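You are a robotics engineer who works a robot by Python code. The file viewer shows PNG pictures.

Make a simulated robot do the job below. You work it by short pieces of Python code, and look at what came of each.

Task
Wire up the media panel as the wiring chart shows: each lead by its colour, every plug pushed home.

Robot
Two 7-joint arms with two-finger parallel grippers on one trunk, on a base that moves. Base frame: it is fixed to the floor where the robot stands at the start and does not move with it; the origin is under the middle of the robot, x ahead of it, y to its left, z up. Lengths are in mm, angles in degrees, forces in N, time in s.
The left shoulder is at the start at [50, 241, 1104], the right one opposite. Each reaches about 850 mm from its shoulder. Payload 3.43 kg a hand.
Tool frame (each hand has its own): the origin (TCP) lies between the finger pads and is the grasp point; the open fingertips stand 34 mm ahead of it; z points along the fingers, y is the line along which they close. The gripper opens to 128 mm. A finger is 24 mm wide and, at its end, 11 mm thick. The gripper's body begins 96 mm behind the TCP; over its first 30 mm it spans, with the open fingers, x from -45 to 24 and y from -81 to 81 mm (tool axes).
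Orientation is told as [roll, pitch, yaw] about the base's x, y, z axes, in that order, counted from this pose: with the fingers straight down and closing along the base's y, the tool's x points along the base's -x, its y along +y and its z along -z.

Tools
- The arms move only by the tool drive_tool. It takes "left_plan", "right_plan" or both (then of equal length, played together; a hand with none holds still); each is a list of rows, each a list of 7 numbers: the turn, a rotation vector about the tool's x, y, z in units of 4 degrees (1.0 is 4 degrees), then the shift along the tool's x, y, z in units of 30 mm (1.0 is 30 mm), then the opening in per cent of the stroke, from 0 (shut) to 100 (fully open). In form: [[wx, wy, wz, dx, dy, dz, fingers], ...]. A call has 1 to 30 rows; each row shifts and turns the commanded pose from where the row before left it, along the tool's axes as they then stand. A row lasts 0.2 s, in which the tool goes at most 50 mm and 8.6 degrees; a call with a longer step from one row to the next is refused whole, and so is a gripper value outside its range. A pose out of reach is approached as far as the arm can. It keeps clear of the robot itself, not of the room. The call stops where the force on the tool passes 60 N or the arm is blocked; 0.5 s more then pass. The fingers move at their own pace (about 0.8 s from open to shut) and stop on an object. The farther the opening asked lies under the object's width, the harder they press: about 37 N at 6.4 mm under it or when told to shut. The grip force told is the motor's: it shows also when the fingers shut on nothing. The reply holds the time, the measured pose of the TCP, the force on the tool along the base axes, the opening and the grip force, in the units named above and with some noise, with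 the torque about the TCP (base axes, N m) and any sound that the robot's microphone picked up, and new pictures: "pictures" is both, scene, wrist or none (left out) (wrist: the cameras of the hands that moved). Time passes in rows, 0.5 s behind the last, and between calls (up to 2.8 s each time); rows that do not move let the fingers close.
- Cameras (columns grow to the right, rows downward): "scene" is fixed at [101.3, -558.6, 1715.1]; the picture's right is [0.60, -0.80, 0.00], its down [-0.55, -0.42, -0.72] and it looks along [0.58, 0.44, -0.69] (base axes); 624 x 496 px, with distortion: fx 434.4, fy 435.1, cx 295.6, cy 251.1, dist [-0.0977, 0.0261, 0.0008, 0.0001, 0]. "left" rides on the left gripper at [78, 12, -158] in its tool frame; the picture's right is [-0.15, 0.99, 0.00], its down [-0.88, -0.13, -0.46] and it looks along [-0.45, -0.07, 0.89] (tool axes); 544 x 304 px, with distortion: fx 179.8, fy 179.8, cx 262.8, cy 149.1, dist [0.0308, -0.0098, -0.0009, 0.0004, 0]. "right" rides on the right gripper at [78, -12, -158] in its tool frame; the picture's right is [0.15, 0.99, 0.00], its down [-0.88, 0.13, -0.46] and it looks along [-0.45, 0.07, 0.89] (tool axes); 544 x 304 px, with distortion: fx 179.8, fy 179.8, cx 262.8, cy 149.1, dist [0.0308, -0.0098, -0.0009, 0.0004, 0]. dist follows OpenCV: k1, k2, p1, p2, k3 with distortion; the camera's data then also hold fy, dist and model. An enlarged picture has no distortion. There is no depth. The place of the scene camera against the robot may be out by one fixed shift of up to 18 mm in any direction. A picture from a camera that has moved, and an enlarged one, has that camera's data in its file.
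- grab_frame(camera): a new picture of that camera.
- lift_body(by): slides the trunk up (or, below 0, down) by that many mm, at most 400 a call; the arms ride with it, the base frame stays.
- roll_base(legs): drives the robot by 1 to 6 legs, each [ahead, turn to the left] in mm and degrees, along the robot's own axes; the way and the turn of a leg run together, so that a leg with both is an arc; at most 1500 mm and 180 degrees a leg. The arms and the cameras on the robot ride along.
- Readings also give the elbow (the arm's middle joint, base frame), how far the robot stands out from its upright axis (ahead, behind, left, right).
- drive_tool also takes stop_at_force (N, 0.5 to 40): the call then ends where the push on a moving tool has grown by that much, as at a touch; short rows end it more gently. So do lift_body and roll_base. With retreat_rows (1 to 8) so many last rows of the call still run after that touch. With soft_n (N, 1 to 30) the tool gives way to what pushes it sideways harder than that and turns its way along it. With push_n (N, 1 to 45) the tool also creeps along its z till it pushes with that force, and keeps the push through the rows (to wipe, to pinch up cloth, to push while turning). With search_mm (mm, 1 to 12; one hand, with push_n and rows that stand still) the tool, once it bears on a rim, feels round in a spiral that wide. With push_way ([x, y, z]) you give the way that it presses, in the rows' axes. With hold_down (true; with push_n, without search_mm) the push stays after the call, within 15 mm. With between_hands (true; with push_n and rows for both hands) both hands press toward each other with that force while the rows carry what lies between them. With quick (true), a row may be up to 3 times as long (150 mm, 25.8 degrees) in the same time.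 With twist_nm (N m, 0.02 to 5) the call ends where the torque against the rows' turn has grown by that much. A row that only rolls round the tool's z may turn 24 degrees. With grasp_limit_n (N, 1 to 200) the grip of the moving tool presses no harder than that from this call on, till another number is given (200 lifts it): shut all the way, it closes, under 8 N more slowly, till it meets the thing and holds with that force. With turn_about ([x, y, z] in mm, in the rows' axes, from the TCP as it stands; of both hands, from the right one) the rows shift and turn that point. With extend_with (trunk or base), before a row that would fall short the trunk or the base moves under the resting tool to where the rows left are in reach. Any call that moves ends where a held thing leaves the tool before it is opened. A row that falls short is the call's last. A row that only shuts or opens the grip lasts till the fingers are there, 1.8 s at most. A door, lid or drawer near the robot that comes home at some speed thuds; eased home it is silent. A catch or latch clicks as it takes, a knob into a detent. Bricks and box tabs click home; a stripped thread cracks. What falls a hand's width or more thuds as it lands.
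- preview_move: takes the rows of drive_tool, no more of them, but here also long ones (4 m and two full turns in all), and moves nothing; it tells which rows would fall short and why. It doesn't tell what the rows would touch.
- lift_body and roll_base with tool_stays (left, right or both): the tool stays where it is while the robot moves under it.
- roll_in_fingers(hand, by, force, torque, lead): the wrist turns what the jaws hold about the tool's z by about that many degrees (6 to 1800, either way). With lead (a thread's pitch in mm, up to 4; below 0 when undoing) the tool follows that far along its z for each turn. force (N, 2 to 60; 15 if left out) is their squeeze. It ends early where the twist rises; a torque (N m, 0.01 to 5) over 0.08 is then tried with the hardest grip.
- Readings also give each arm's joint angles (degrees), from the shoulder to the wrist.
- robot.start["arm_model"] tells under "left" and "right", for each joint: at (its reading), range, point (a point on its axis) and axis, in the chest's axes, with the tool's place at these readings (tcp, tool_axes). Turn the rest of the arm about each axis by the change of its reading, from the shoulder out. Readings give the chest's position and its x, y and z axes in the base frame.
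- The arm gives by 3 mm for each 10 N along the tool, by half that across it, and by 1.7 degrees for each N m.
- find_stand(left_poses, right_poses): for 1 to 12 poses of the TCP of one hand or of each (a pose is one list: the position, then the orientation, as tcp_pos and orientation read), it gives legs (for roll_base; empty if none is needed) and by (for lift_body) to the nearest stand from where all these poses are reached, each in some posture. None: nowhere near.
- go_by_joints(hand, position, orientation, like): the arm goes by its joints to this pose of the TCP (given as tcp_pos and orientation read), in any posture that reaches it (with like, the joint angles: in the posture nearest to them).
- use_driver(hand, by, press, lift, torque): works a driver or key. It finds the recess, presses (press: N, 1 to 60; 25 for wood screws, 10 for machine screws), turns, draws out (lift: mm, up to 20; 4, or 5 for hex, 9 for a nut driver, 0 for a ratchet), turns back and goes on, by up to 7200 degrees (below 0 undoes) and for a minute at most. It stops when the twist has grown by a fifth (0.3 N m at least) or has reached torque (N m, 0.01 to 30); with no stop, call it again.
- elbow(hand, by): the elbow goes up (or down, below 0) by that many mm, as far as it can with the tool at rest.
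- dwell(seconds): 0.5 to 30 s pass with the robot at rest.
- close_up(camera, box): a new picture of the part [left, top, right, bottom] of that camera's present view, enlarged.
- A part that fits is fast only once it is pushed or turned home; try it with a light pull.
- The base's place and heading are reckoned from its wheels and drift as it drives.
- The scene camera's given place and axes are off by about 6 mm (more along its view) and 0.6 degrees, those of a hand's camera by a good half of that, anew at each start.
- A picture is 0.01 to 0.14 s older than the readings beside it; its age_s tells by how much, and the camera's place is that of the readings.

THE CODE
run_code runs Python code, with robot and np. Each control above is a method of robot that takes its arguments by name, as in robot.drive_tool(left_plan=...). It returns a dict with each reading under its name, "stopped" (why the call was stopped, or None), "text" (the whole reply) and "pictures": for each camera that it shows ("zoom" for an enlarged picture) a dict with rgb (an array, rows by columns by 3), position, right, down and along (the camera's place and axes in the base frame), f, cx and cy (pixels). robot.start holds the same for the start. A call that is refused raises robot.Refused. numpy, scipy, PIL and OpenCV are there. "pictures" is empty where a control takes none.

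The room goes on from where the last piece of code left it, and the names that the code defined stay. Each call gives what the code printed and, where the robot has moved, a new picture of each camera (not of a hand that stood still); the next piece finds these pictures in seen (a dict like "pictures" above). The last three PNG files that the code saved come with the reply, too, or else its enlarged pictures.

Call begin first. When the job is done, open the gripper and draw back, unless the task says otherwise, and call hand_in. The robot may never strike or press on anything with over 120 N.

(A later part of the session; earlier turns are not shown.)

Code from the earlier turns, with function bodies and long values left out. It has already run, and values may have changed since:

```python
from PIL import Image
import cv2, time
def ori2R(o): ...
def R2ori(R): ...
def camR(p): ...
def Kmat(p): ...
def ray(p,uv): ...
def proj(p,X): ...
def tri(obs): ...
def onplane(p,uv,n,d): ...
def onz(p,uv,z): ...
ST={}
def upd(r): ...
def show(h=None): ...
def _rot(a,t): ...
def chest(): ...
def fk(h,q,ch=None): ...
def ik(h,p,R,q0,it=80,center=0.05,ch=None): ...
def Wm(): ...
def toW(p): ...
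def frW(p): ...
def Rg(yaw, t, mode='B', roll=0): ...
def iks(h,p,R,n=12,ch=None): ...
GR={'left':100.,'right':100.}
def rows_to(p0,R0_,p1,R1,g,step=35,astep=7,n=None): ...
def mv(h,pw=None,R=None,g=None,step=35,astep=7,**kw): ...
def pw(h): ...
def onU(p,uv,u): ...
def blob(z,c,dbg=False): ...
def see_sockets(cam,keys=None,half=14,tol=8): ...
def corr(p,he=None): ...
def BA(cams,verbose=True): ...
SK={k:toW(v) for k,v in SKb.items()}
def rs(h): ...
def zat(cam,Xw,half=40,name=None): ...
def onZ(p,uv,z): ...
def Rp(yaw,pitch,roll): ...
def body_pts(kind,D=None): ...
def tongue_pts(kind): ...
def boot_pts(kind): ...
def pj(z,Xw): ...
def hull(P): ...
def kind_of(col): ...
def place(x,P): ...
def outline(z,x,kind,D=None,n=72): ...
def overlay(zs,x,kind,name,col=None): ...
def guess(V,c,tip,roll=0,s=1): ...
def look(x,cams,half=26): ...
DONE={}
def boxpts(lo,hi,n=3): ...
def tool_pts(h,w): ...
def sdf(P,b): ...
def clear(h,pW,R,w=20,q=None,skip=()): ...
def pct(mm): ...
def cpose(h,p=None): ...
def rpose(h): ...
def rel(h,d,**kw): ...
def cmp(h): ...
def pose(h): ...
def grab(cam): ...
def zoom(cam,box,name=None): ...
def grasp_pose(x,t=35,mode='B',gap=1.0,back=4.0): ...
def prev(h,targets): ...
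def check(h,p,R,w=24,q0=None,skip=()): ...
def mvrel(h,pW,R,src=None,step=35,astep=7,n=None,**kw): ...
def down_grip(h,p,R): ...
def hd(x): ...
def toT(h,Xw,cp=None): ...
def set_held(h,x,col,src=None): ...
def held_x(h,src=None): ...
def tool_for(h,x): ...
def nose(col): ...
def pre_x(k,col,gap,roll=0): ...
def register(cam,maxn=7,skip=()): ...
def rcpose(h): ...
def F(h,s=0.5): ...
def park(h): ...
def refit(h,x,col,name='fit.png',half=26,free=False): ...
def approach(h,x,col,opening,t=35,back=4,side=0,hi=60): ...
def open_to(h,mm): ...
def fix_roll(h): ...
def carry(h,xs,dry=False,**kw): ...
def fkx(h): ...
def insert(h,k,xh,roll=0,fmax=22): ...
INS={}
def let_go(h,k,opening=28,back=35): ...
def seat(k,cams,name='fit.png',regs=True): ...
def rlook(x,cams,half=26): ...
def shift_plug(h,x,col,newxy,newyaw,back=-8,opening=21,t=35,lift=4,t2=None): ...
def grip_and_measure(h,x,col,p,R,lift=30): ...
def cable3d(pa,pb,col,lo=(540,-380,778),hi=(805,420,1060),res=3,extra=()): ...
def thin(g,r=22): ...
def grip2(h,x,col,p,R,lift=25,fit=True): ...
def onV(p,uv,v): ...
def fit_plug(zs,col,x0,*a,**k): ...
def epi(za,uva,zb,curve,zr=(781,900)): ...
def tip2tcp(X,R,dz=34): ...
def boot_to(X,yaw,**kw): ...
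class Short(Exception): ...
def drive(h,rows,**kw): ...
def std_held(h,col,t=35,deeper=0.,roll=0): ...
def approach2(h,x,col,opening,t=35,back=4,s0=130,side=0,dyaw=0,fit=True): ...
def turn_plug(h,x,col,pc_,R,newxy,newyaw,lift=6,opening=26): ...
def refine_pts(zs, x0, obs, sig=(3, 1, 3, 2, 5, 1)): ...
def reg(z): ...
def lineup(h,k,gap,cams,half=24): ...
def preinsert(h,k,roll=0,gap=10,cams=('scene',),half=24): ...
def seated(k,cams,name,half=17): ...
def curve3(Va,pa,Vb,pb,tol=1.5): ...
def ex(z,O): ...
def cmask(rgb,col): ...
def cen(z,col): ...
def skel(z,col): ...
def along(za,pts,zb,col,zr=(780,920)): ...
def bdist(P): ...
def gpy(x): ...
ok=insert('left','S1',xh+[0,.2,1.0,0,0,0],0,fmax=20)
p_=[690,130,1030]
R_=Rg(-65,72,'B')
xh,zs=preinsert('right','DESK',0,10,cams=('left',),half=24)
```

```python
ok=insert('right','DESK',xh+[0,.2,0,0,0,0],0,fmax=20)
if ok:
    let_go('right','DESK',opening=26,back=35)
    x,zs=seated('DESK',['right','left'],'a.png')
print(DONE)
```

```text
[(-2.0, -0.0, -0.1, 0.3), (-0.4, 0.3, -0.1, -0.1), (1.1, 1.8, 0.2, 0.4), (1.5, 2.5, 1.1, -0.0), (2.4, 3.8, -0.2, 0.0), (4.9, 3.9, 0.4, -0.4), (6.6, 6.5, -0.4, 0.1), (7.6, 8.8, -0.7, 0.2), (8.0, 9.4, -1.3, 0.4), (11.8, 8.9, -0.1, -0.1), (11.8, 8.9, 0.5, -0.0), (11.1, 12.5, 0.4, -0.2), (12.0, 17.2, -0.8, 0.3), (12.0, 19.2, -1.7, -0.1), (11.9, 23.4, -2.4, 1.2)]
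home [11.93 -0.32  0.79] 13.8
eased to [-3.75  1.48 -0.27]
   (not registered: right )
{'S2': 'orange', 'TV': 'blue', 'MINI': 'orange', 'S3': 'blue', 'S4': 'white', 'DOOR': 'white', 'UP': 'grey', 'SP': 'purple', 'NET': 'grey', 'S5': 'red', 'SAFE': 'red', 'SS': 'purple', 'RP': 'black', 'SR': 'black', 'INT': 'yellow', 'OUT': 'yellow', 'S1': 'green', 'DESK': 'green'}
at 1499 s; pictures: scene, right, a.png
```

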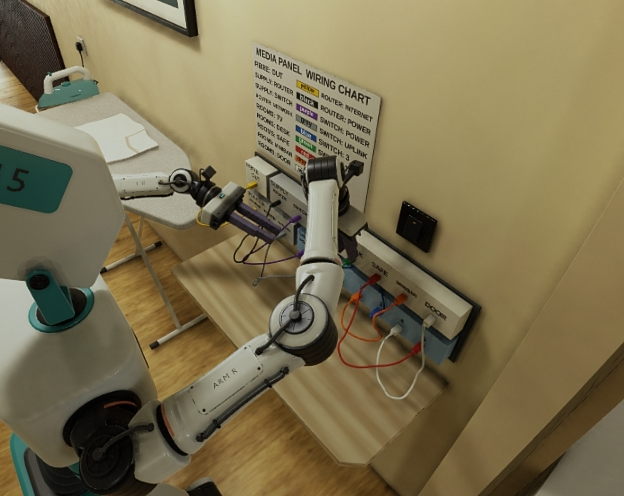

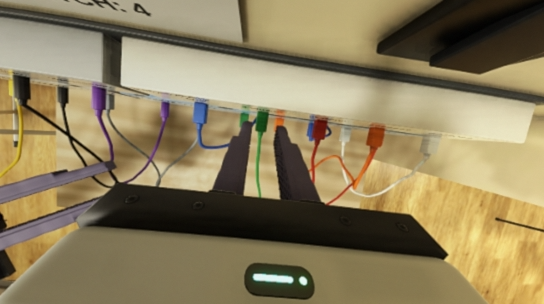

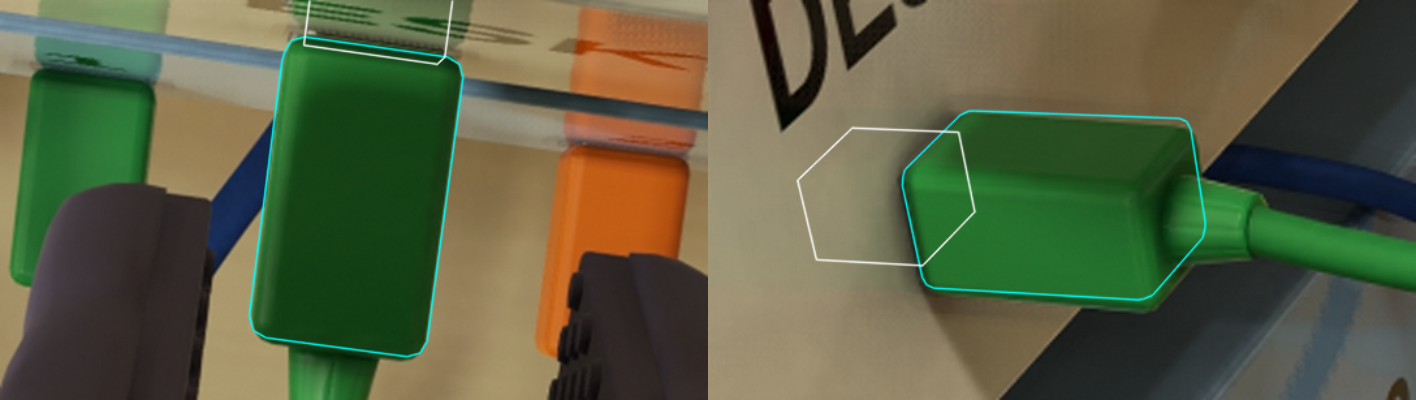

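```python
rel('right',[-90,-30,30],step=20)
mv('right',[620,-260,1090],Rg(20,30,'B'),step=25)
rel('left',[-40,20,50],step=15)
def tiles(h,ks):
    out=[]
    for k in ks:
        x=np.r_[SK[k]-[12.65,0,0],0,0,0];z=zat(h,x[:3]+[3,0,0],19);im=z['rgb'].copy()
        cv2.polylines(im,[(hull(pj(z,place(x,body_pts(kind_of(DONE[k])))))*8).astype(np.int32)],True,(0,255,255),1,cv2.LINE_AA,3)
        H,Wd=im.shape[:2];im=np.ascontiguousarray(im[:,(Wd-H)//2:(Wd+H)//2]);im=cv2.resize(im,(340,340),interpolation=cv2.INTER_CUBIC)
        cv2.putText(im,k,(5,330),0,.8,(255,255,255),2);out.append(im)
    return out
T=[]
for v,ks in ((300,['INT','OUT','RP']),(185,['NET','SR']),(165,['SS']),(75,['SP','UP']),(0,['TV','S1'])):
    p_=[725,v,1085];R_=Rg(0,27,'B');check('left',p_,R_,26);mv('left',p_,R_,step=25);robot.dwell(seconds=.5);T+=tiles('left',ks)
Image.fromarray(np.vstack([np.hstack(T[:5]),np.hstack(T[5:10])])).save('a.png')
```

```text
left q [117.  51. -93.  92. -91.  87.  43.] err 0.0 margin 28 elbow [ 404.  489. 1201.] [(70, 'fing', 'panel'), (77, 'fing', 'pl_OUT'), (86, 'fing', 'pl_SR')]
left q [119.  35. -96.  89. -89.  86.  56.] err 0.0 margin 29 elbow [ 444.  422. 1231.] [(70, 'fing', 'panel'), (77, 'fing', 'pl_SR'), (78, 'fing', 'pl_SS')]
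left q [119.  32. -97.  88. -89.  85.  58.] err 0.0 margin 30 elbow [ 451.  408. 1236.] [(70, 'fing', 'panel'), (77, 'fing', 'pl_SS'), (79, 'fing', 'pl_SR')]
left q [120.  18. -98.  80. -87.  85.  64.] err 0.0 margin 30 elbow [ 472.  334. 1252.] [(70, 'fing', 'panel'), (80, 'fing', 'pl_SS'), (80, 'fing', 'pl_TV')]
left q [119.   4. -97.  68. -86.  85.  65.] err 0.0 margin 27 elbow [ 479.  263. 1253.] [(70, 'fing', 'panel'), (77, 'fing', 'pl_TV'), (81, 'fing', 'pl_DESK')]
at 1514 s; pictures: scene, right, left, a.png
```

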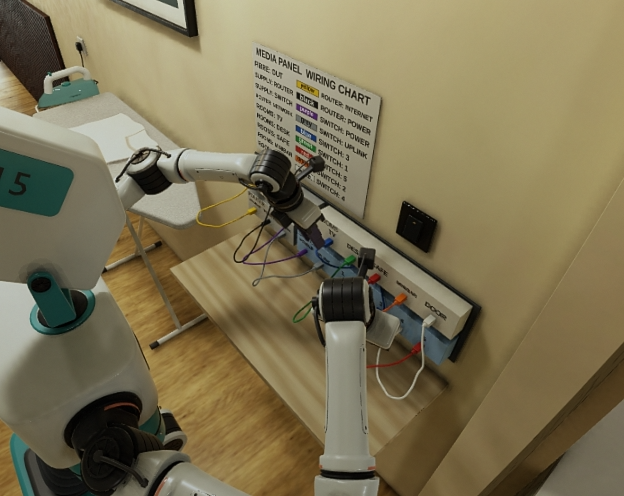

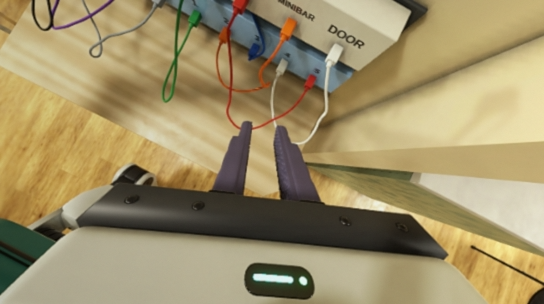

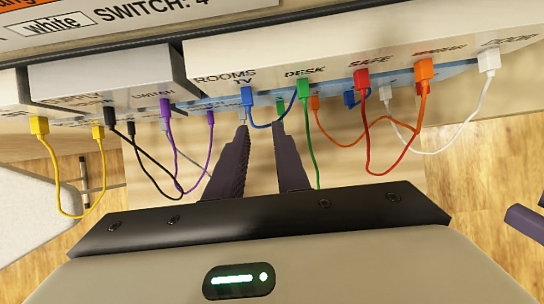

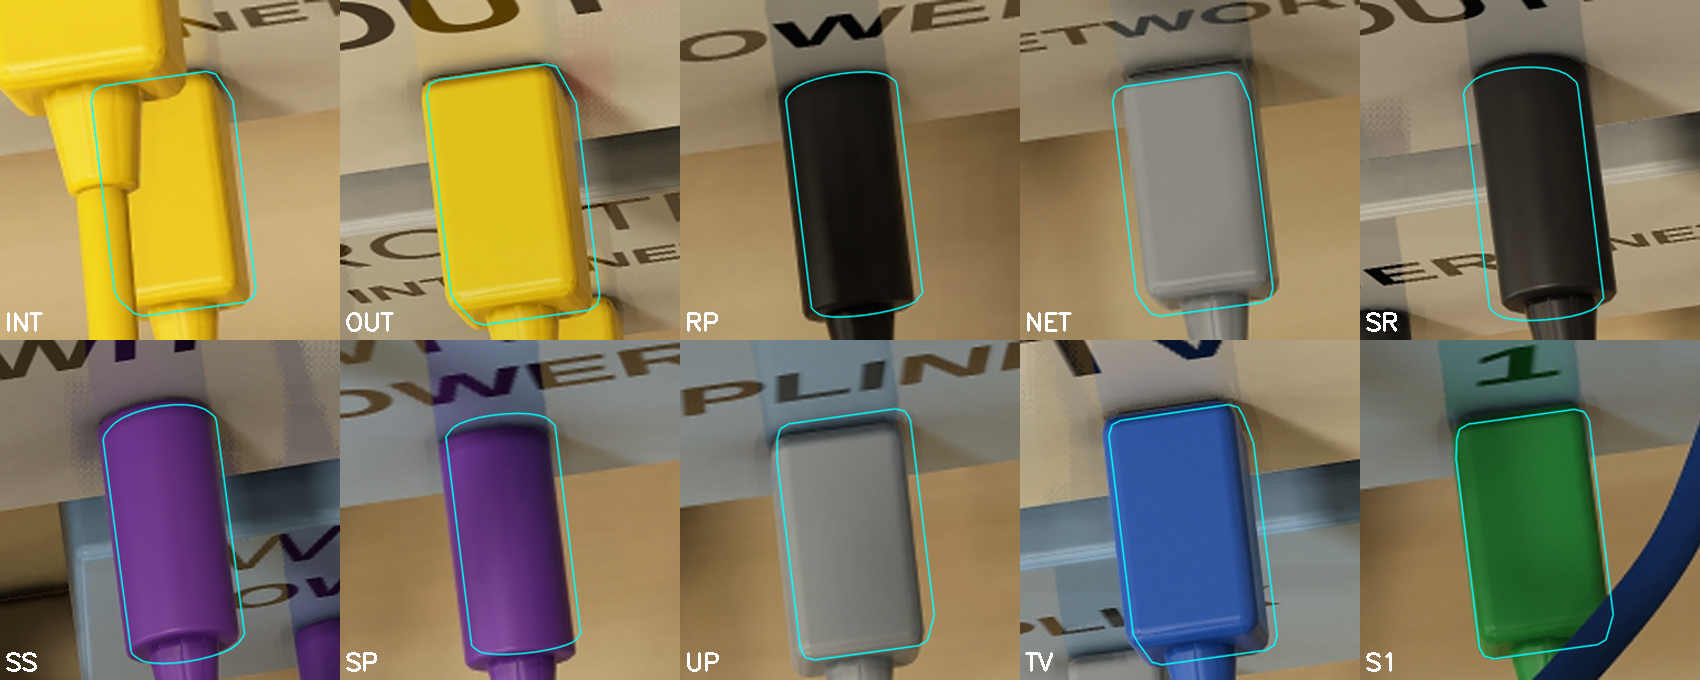

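```python
def gap_tiles(h,ks,half=9):
    out=[]
    for k in ks:
        z=zat(h,SK[k]+[-2,0,6],half);im=z['rgb'];H,Wd=im.shape[:2]
        im=np.ascontiguousarray(im[:,Wd//2-int(H*.7):Wd//2+int(H*.7)]);im=cv2.resize(im,(476,340),interpolation=cv2.INTER_CUBIC)
        cv2.putText(im,k,(5,330),0,.8,(255,255,255),2);out.append(im)
    return out
T=[]
for v,ks in ((5,['S1']),(70,['SP','UP']),(170,['NET']),(270,['RP']),(385,['INT'])):
    p_=[752,v,1075];R_=Rg(0,20,'B');check('left',p_,R_,26);mv('left',p_,R_,step=20);robot.dwell(seconds=.5);T+=gap_tiles('left',ks)
Image.fromarray(np.vstack([np.hstack(T[:3]),np.hstack(T[3:6])])).save('a.png')
```

```text
left q [115.  -1. -97.  51. -82.  88.  53.] err 0.0 margin 22 elbow [ 486.  234. 1235.] [(43, 'fing', 'panel'), (48, 'cam', 'wall'), (57, 'fing', 'pl_TV')]
left q [116.  11. -98.  63. -82.  87.  53.] err 0.0 margin 28 elbow [ 484.  299. 1240.] [(43, 'fing', 'panel'), (48, 'cam', 'wall'), (59, 'fing', 'pl_TV')]
  !! off target by 3.2 mm 0.3 deg [108.6, 10.7, -83.3, 61.8, -94.8, 95.5, 53.0]
left q [117.  27. -98.  73. -83.  88.  48.] err 0.0 margin 27 elbow [ 466.  381. 1233.] [(43, 'fing', 'panel'), (48, 'cam', 'wall'), (57, 'fing', 'pl_SS')]
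left q [117.  40. -97.  77. -85.  89.  39.] err 0.0 margin 26 elbow [ 438.  442. 1216.] [(43, 'fing', 'panel'), (48, 'cam', 'wall'), (57, 'fing', 'pl_SR')]
left q [116.  50. -95.  72. -87.  91.  24.] err 0.0 margin 24 elbow [ 407.  487. 1196.] [(43, 'fing', 'panel'), (48, 'cam', 'wall'), (58, 'fing', 'pl_OUT')]
at 1523 s; pictures: scene, left, a.png
```

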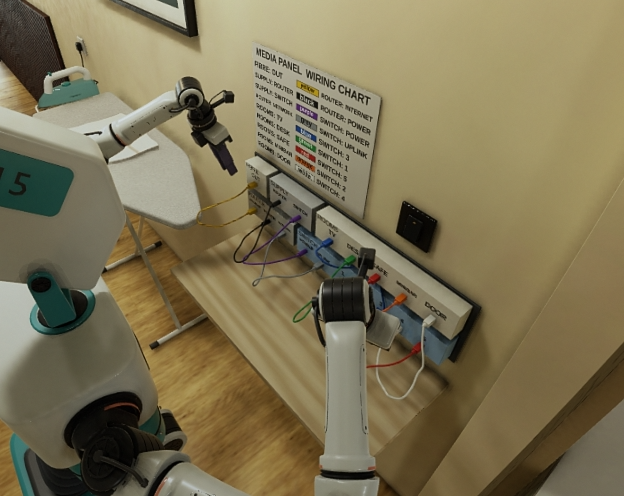

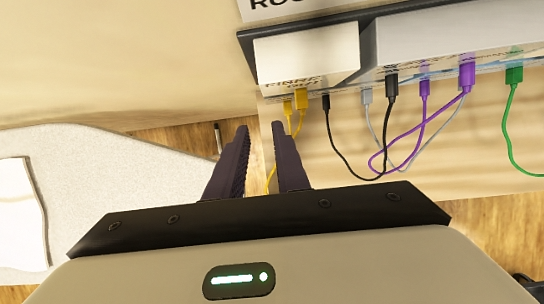

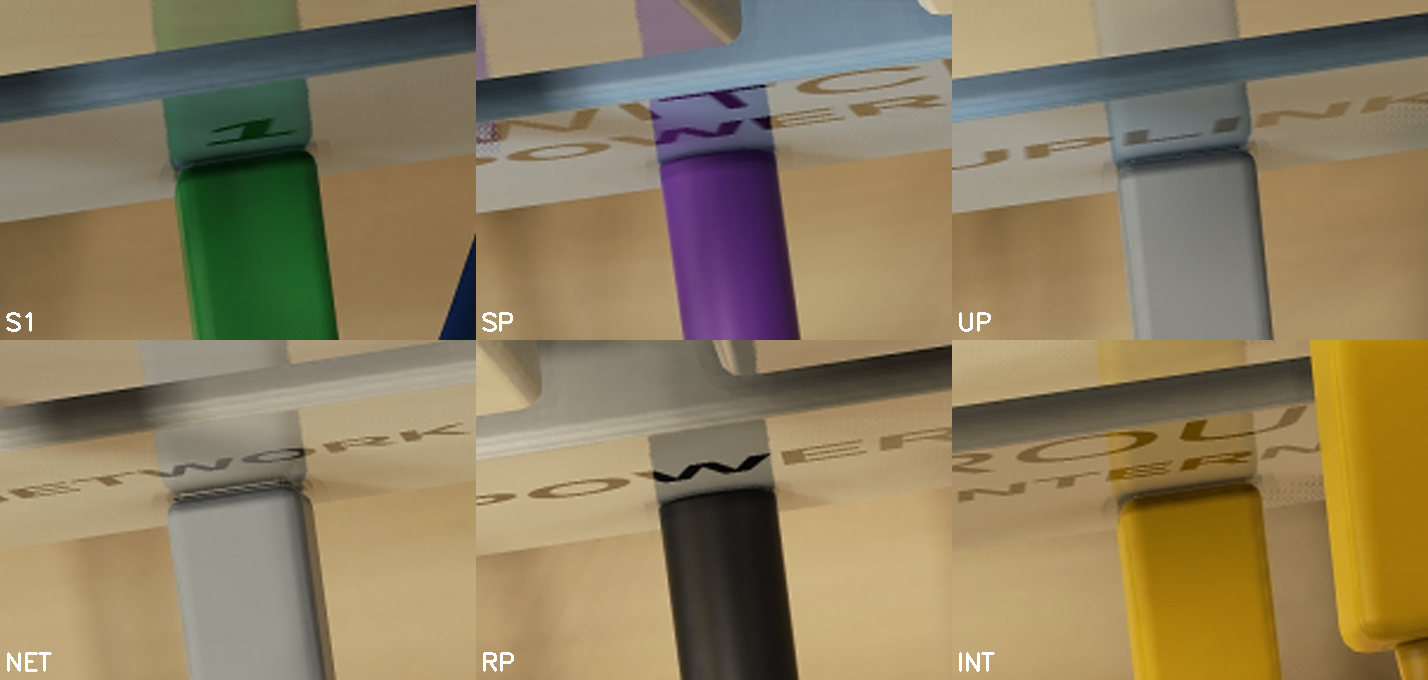

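```python
mv('left',[650,330,1100],Rg(0,30,'B'),step=25)
T=[]
for v,ks in ((-70,['DESK','S2']),(-190,['SAFE','S3','MINI']),(-262,['S4']),(-255,['S5','DOOR'])):
    p_=[745,v,1075];R_=Rg(0,21,'B');check('right',p_,R_,26);mv('right',p_,R_,step=20);robot.dwell(seconds=.5);T+=gap_tiles('right',ks)
T.append(np.zeros_like(T[0]))
Image.fromarray(np.vstack([np.hstack(T[:3]),np.hstack(T[3:6]),np.hstack(T[6:9])])).save('a.png')
```

```text
right q [116.  15. -97.  68. -83.  86.  50.] err 0.0 margin 29 elbow [ 460. -287. 1238.] [(50, 'fing', 'panel'), (58, 'cam', 'wall'), (59, 'fing', 'pl_DESK')]
right q [116.  32. -97.  74. -84.  87.  40.] err 0.0 margin 28 elbow [ 429. -367. 1221.] [(50, 'fing', 'panel'), (58, 'cam', 'wall'), (60, 'fing', 'pl_MINI')]
right q [116.  39. -96.  73. -85.  88.  32.] err 0.0 margin 27 elbow [ 409. -402. 1209.] [(50, 'fing', 'panel'), (58, 'cam', 'wall'), (60, 'fing', 'pl_DOOR')]
right q [116.  39. -96.  73. -85.  88.  32.] err 0.0 margin 27 elbow [ 411. -399. 1210.] [(50, 'fing', 'panel'), (58, 'cam', 'wall'), (60, 'fing', 'pl_DOOR')]
at 1533 s; pictures: scene, right, left, a.png
```

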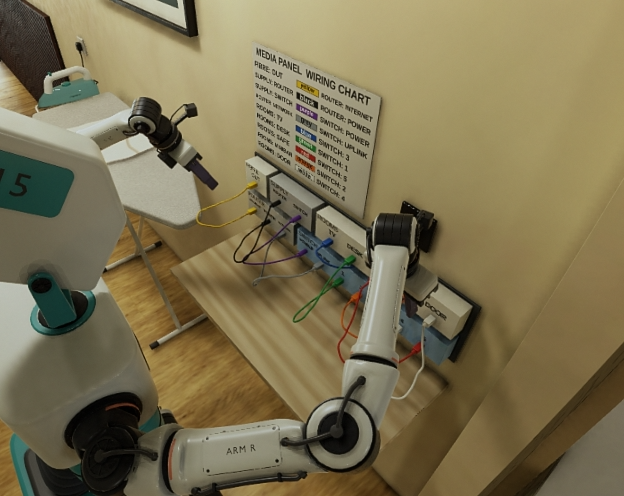

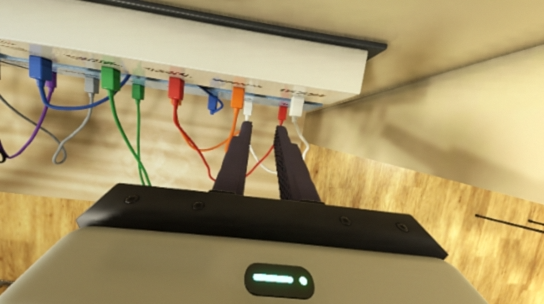

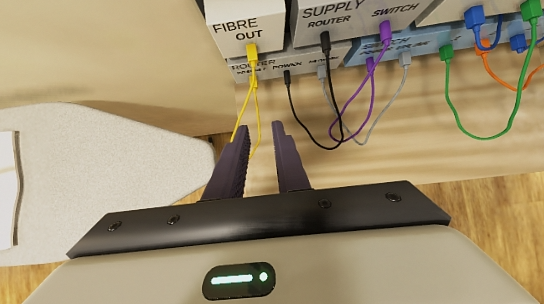

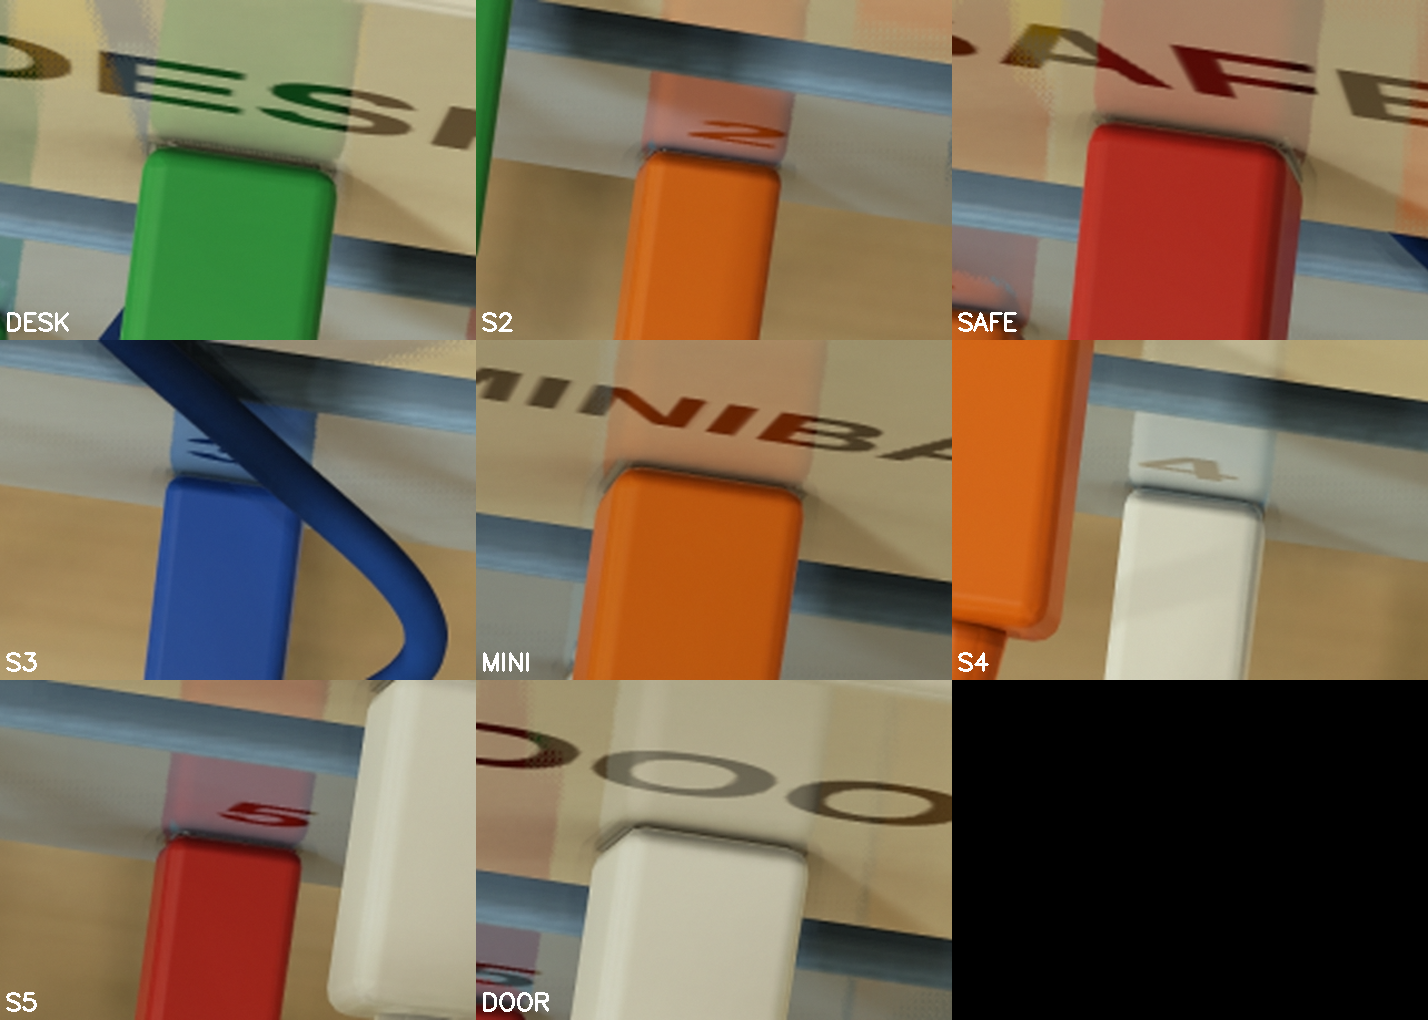

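```python
mv('right',[630,-200,1110],Rg(30,40,'B'),step=25);mv('right',[660,20,1060],Rg(70,66,'B'),step=25)
h='left';std_held(h,'grey',t=36,deeper=0);xs=np.r_[SK['NET']-[12.65,0,0],0,0,0]
p,R=tool_for(h,xs+[-1.5,0,0,0,0,0]);zt=Wm().T@R[:,2];check(h,p,R,22,skip=('NET',))
GR[h]=pct(23);mv(h,p-zt*150+[0,-2,0],R,step=25)
zl=zat('left',[740,200,940],80,'a.png')
mv(h,p-zt*30,R,step=8,stop_at_force=3);mv(h,p-zt*26,R,stop_at_force=3)
zs=[zat('left',xs[:3],26),zat('right',xs[:3],30)];overlay(zs,xs,'flat','b.png')
```

```text
left q [  96.   40.  -95.   97. -118.   71.   64.] err 0.0 margin 44 elbow [ 460.  445. 1132.] [(20, 'fing', 'panel'), (25, 'body', 'pl_SR'), (27, 'body', 'pl_SS')]
at 1544 s; pictures: scene, right, left, a.png, b.png
```

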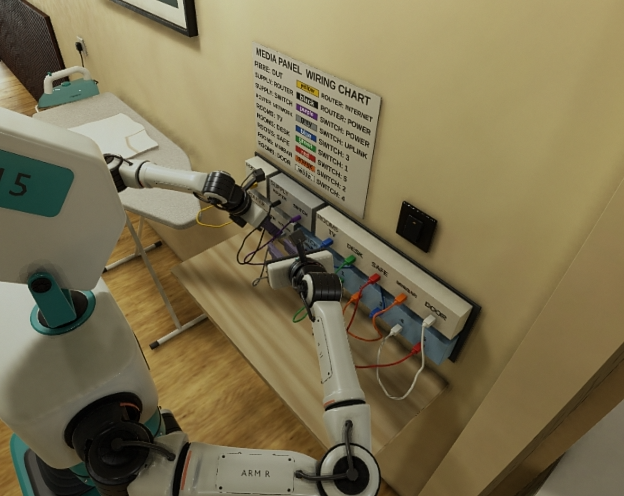

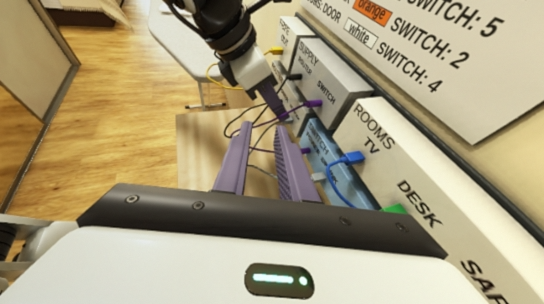

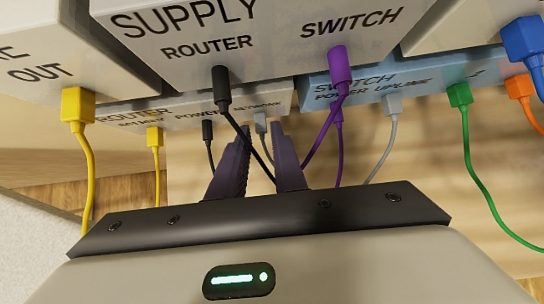

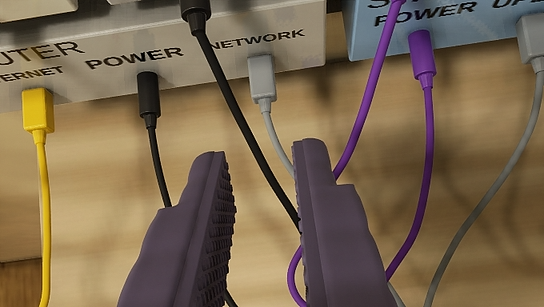

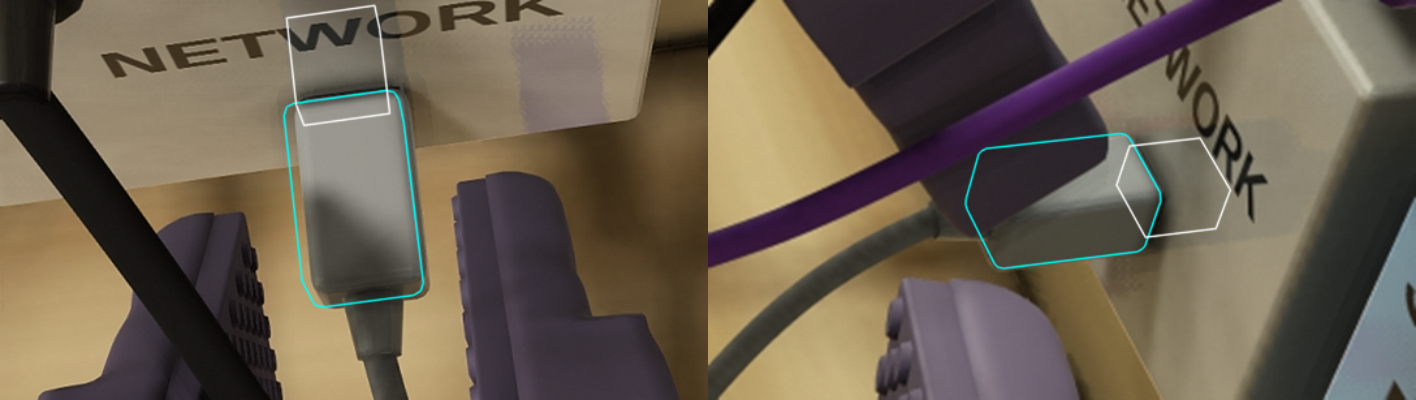

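```python
mvrel(h,p+[0,-1.2,0],R,src=(cpose(h)[0],pose(h)[1]),step=4,stop_at_force=3)
F0=F(h);GR[h]=0.;drive(h,[[0,0,0,0,0,0,0.]]*2);f=F(h)-F0;print('grip',ST[h+'_gripper_width'],f)
for i in range(3):
    if np.abs(f[1:]).max()>2: rel(h,[0,*np.clip(f[1:]/7,-1,1)]);f=F(h)-F0;print(f)
log=[];u0=pw(h)[0]
for i in range(8):
    if -f[0]>20: break
    lat=np.where(np.abs(f[1:])>1.5,np.clip(f[1:]/6,-.5,.5),0);rel(h,[1.5,*lat],step=1);f=F(h)-F0;log.append((round(pw(h)[0]-u0,1),*f.round(1)))
print(log);INS[h]=(F0,f)
T=gap_tiles(h,['NET'])
let_go(h,'NET',opening=23,back=35)
rel(h,-zt*110,step=8,stop_at_force=3)
p_=[752,170,1075];R_=Rg(0,20,'B');mv(h,[700,170,1090],R_,step=15);mv(h,p_,R_,step=15);robot.dwell(seconds=.5);T+=gap_tiles(h,['NET','SR','SS','RP','SP'])
Image.fromarray(np.vstack([np.hstack(T[:3]),np.hstack(T[3:6])])).save('a.png')
```

```text
grip 13.7 [-0.33 -0.16  0.05]
[(0.3, -3.7, -0.4, 0.4), (0.5, -5.1, 0.8, 0.2), (0.6, -7.6, 0.8, 0.9), (0.7, -12.0, 0.6, 1.2), (1.4, -13.7, 1.0, 1.9), (1.2, -17.2, 1.5, 2.0), (1.2, -20.0, 2.3, 1.9), (1.5, -24.3, 1.6, 2.6)]
eased to [-3.66 -0.68  0.08]
at 1569 s; pictures: scene, left, a.png
```

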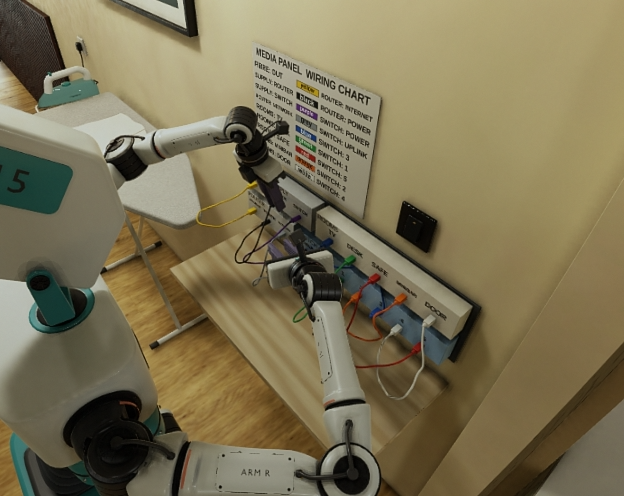

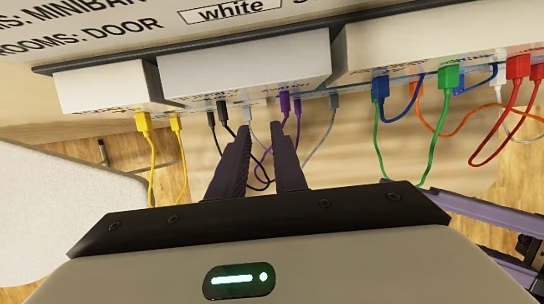

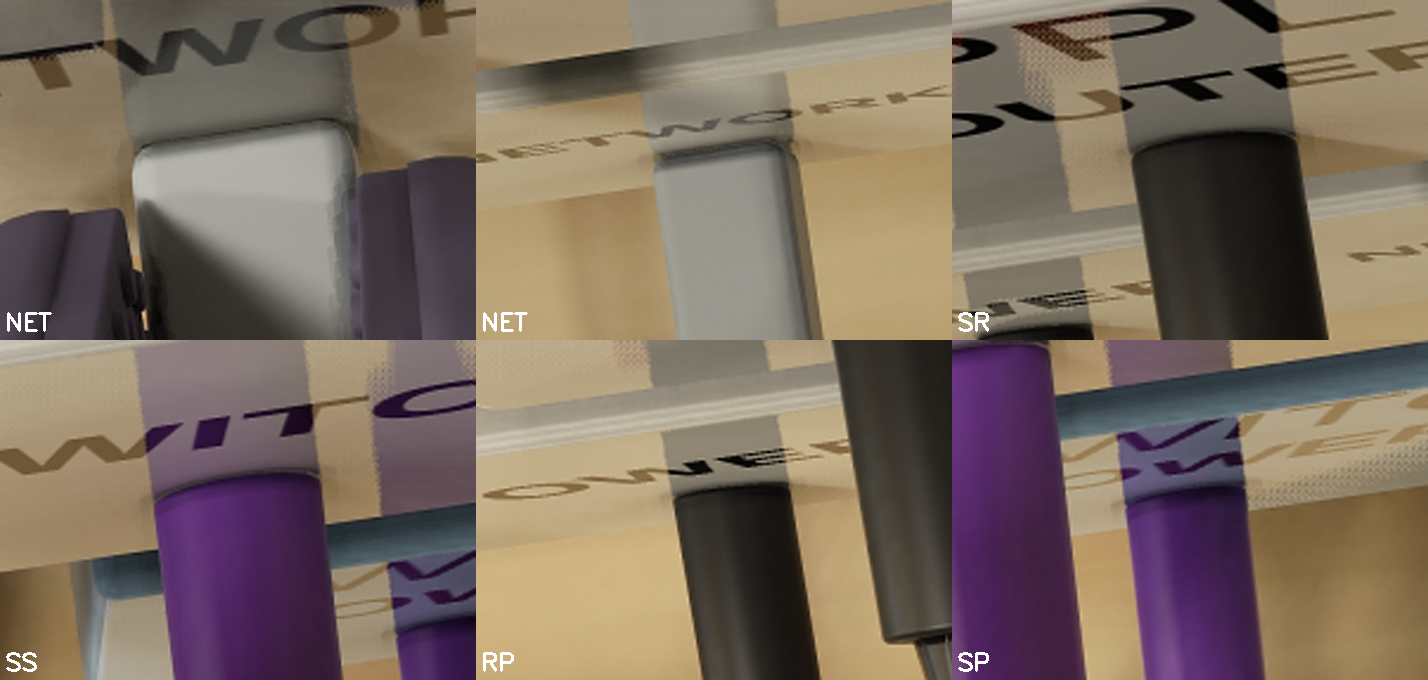

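```python
mv('right',[590,-120,1090],step=25)
mv('left',[620,220,1110],Rg(0,30,'B'),step=25)
mv('right',[520,-330,1080],Rg(30,20,'B'),step=25)
mv('left',[530,330,1080],Rg(0,15,'B'),step=25)
mv('right',[440,-430,1030],Rg(0,5,'B'),step=25)
for h in('left','right'): open_to(h,110)
robot.dwell(seconds=3)
zoom('scene',[235,35,390,225],'a.png');z=zoom('scene',[225,150,485,400]);Image.fromarray(z['rgb']).resize((z['rgb'].shape[1]*2,z['rgb'].shape[0]*2),Image.LANCZOS).save('b.png')
A=robot.start['pictures']['scene']['rgb'];B=grab('scene')['rgb'];Image.fromarray(np.hstack([A,B])).save('c.png')
print(pw('left'),pw('right'),ST['left_gripper_width'],ST['right_gripper_width'])
```

```text
[ 530.67  329.91 1081.08] [ 440.93 -431.68 1029.83] 109.4 110.1
at 1585 s; pictures: scene, right, left, a.png, b.png, c.png
```

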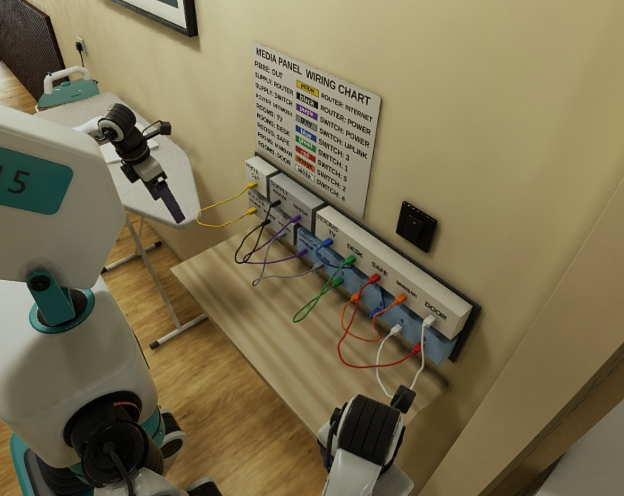

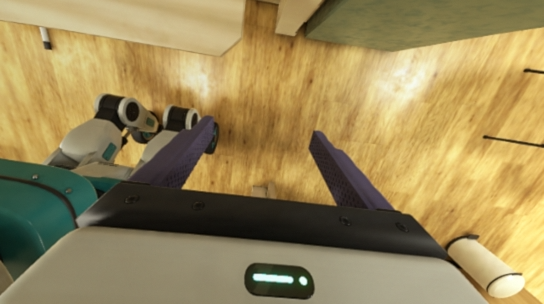

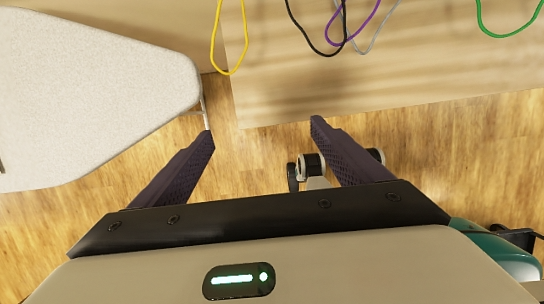

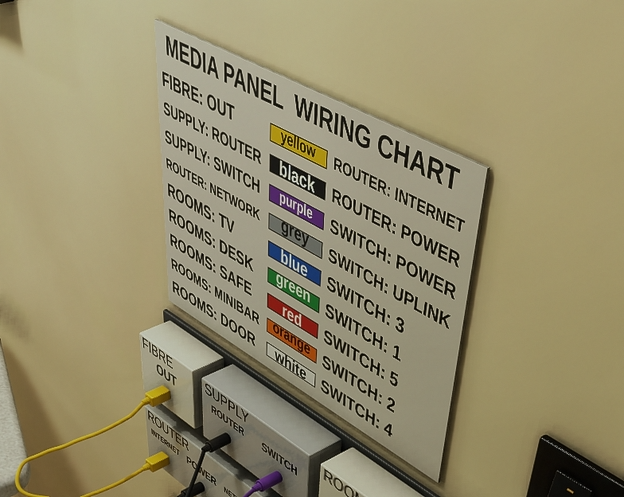

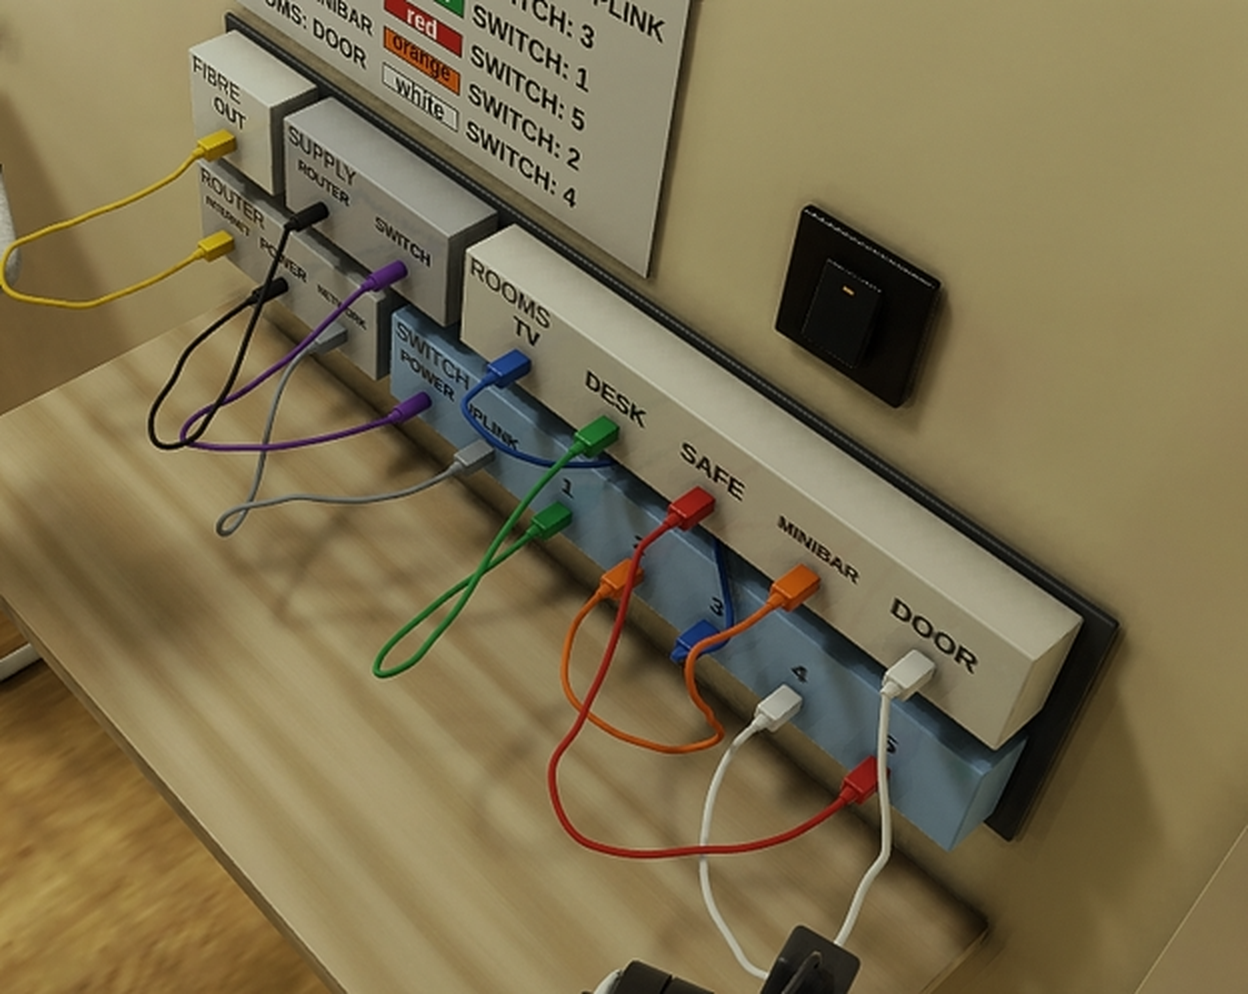

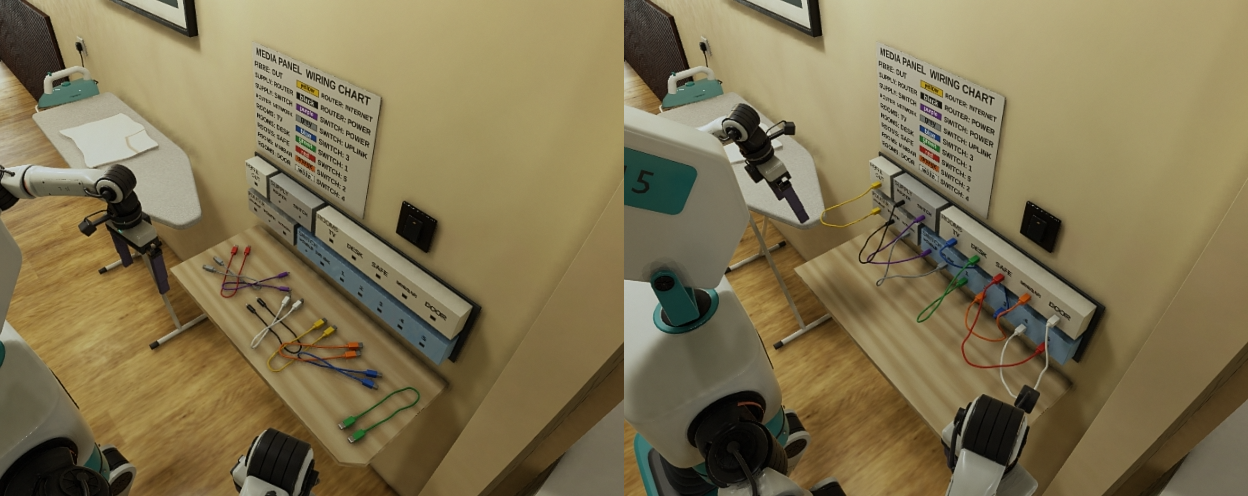

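Request:
hand_in()

```text
Handed in.
```

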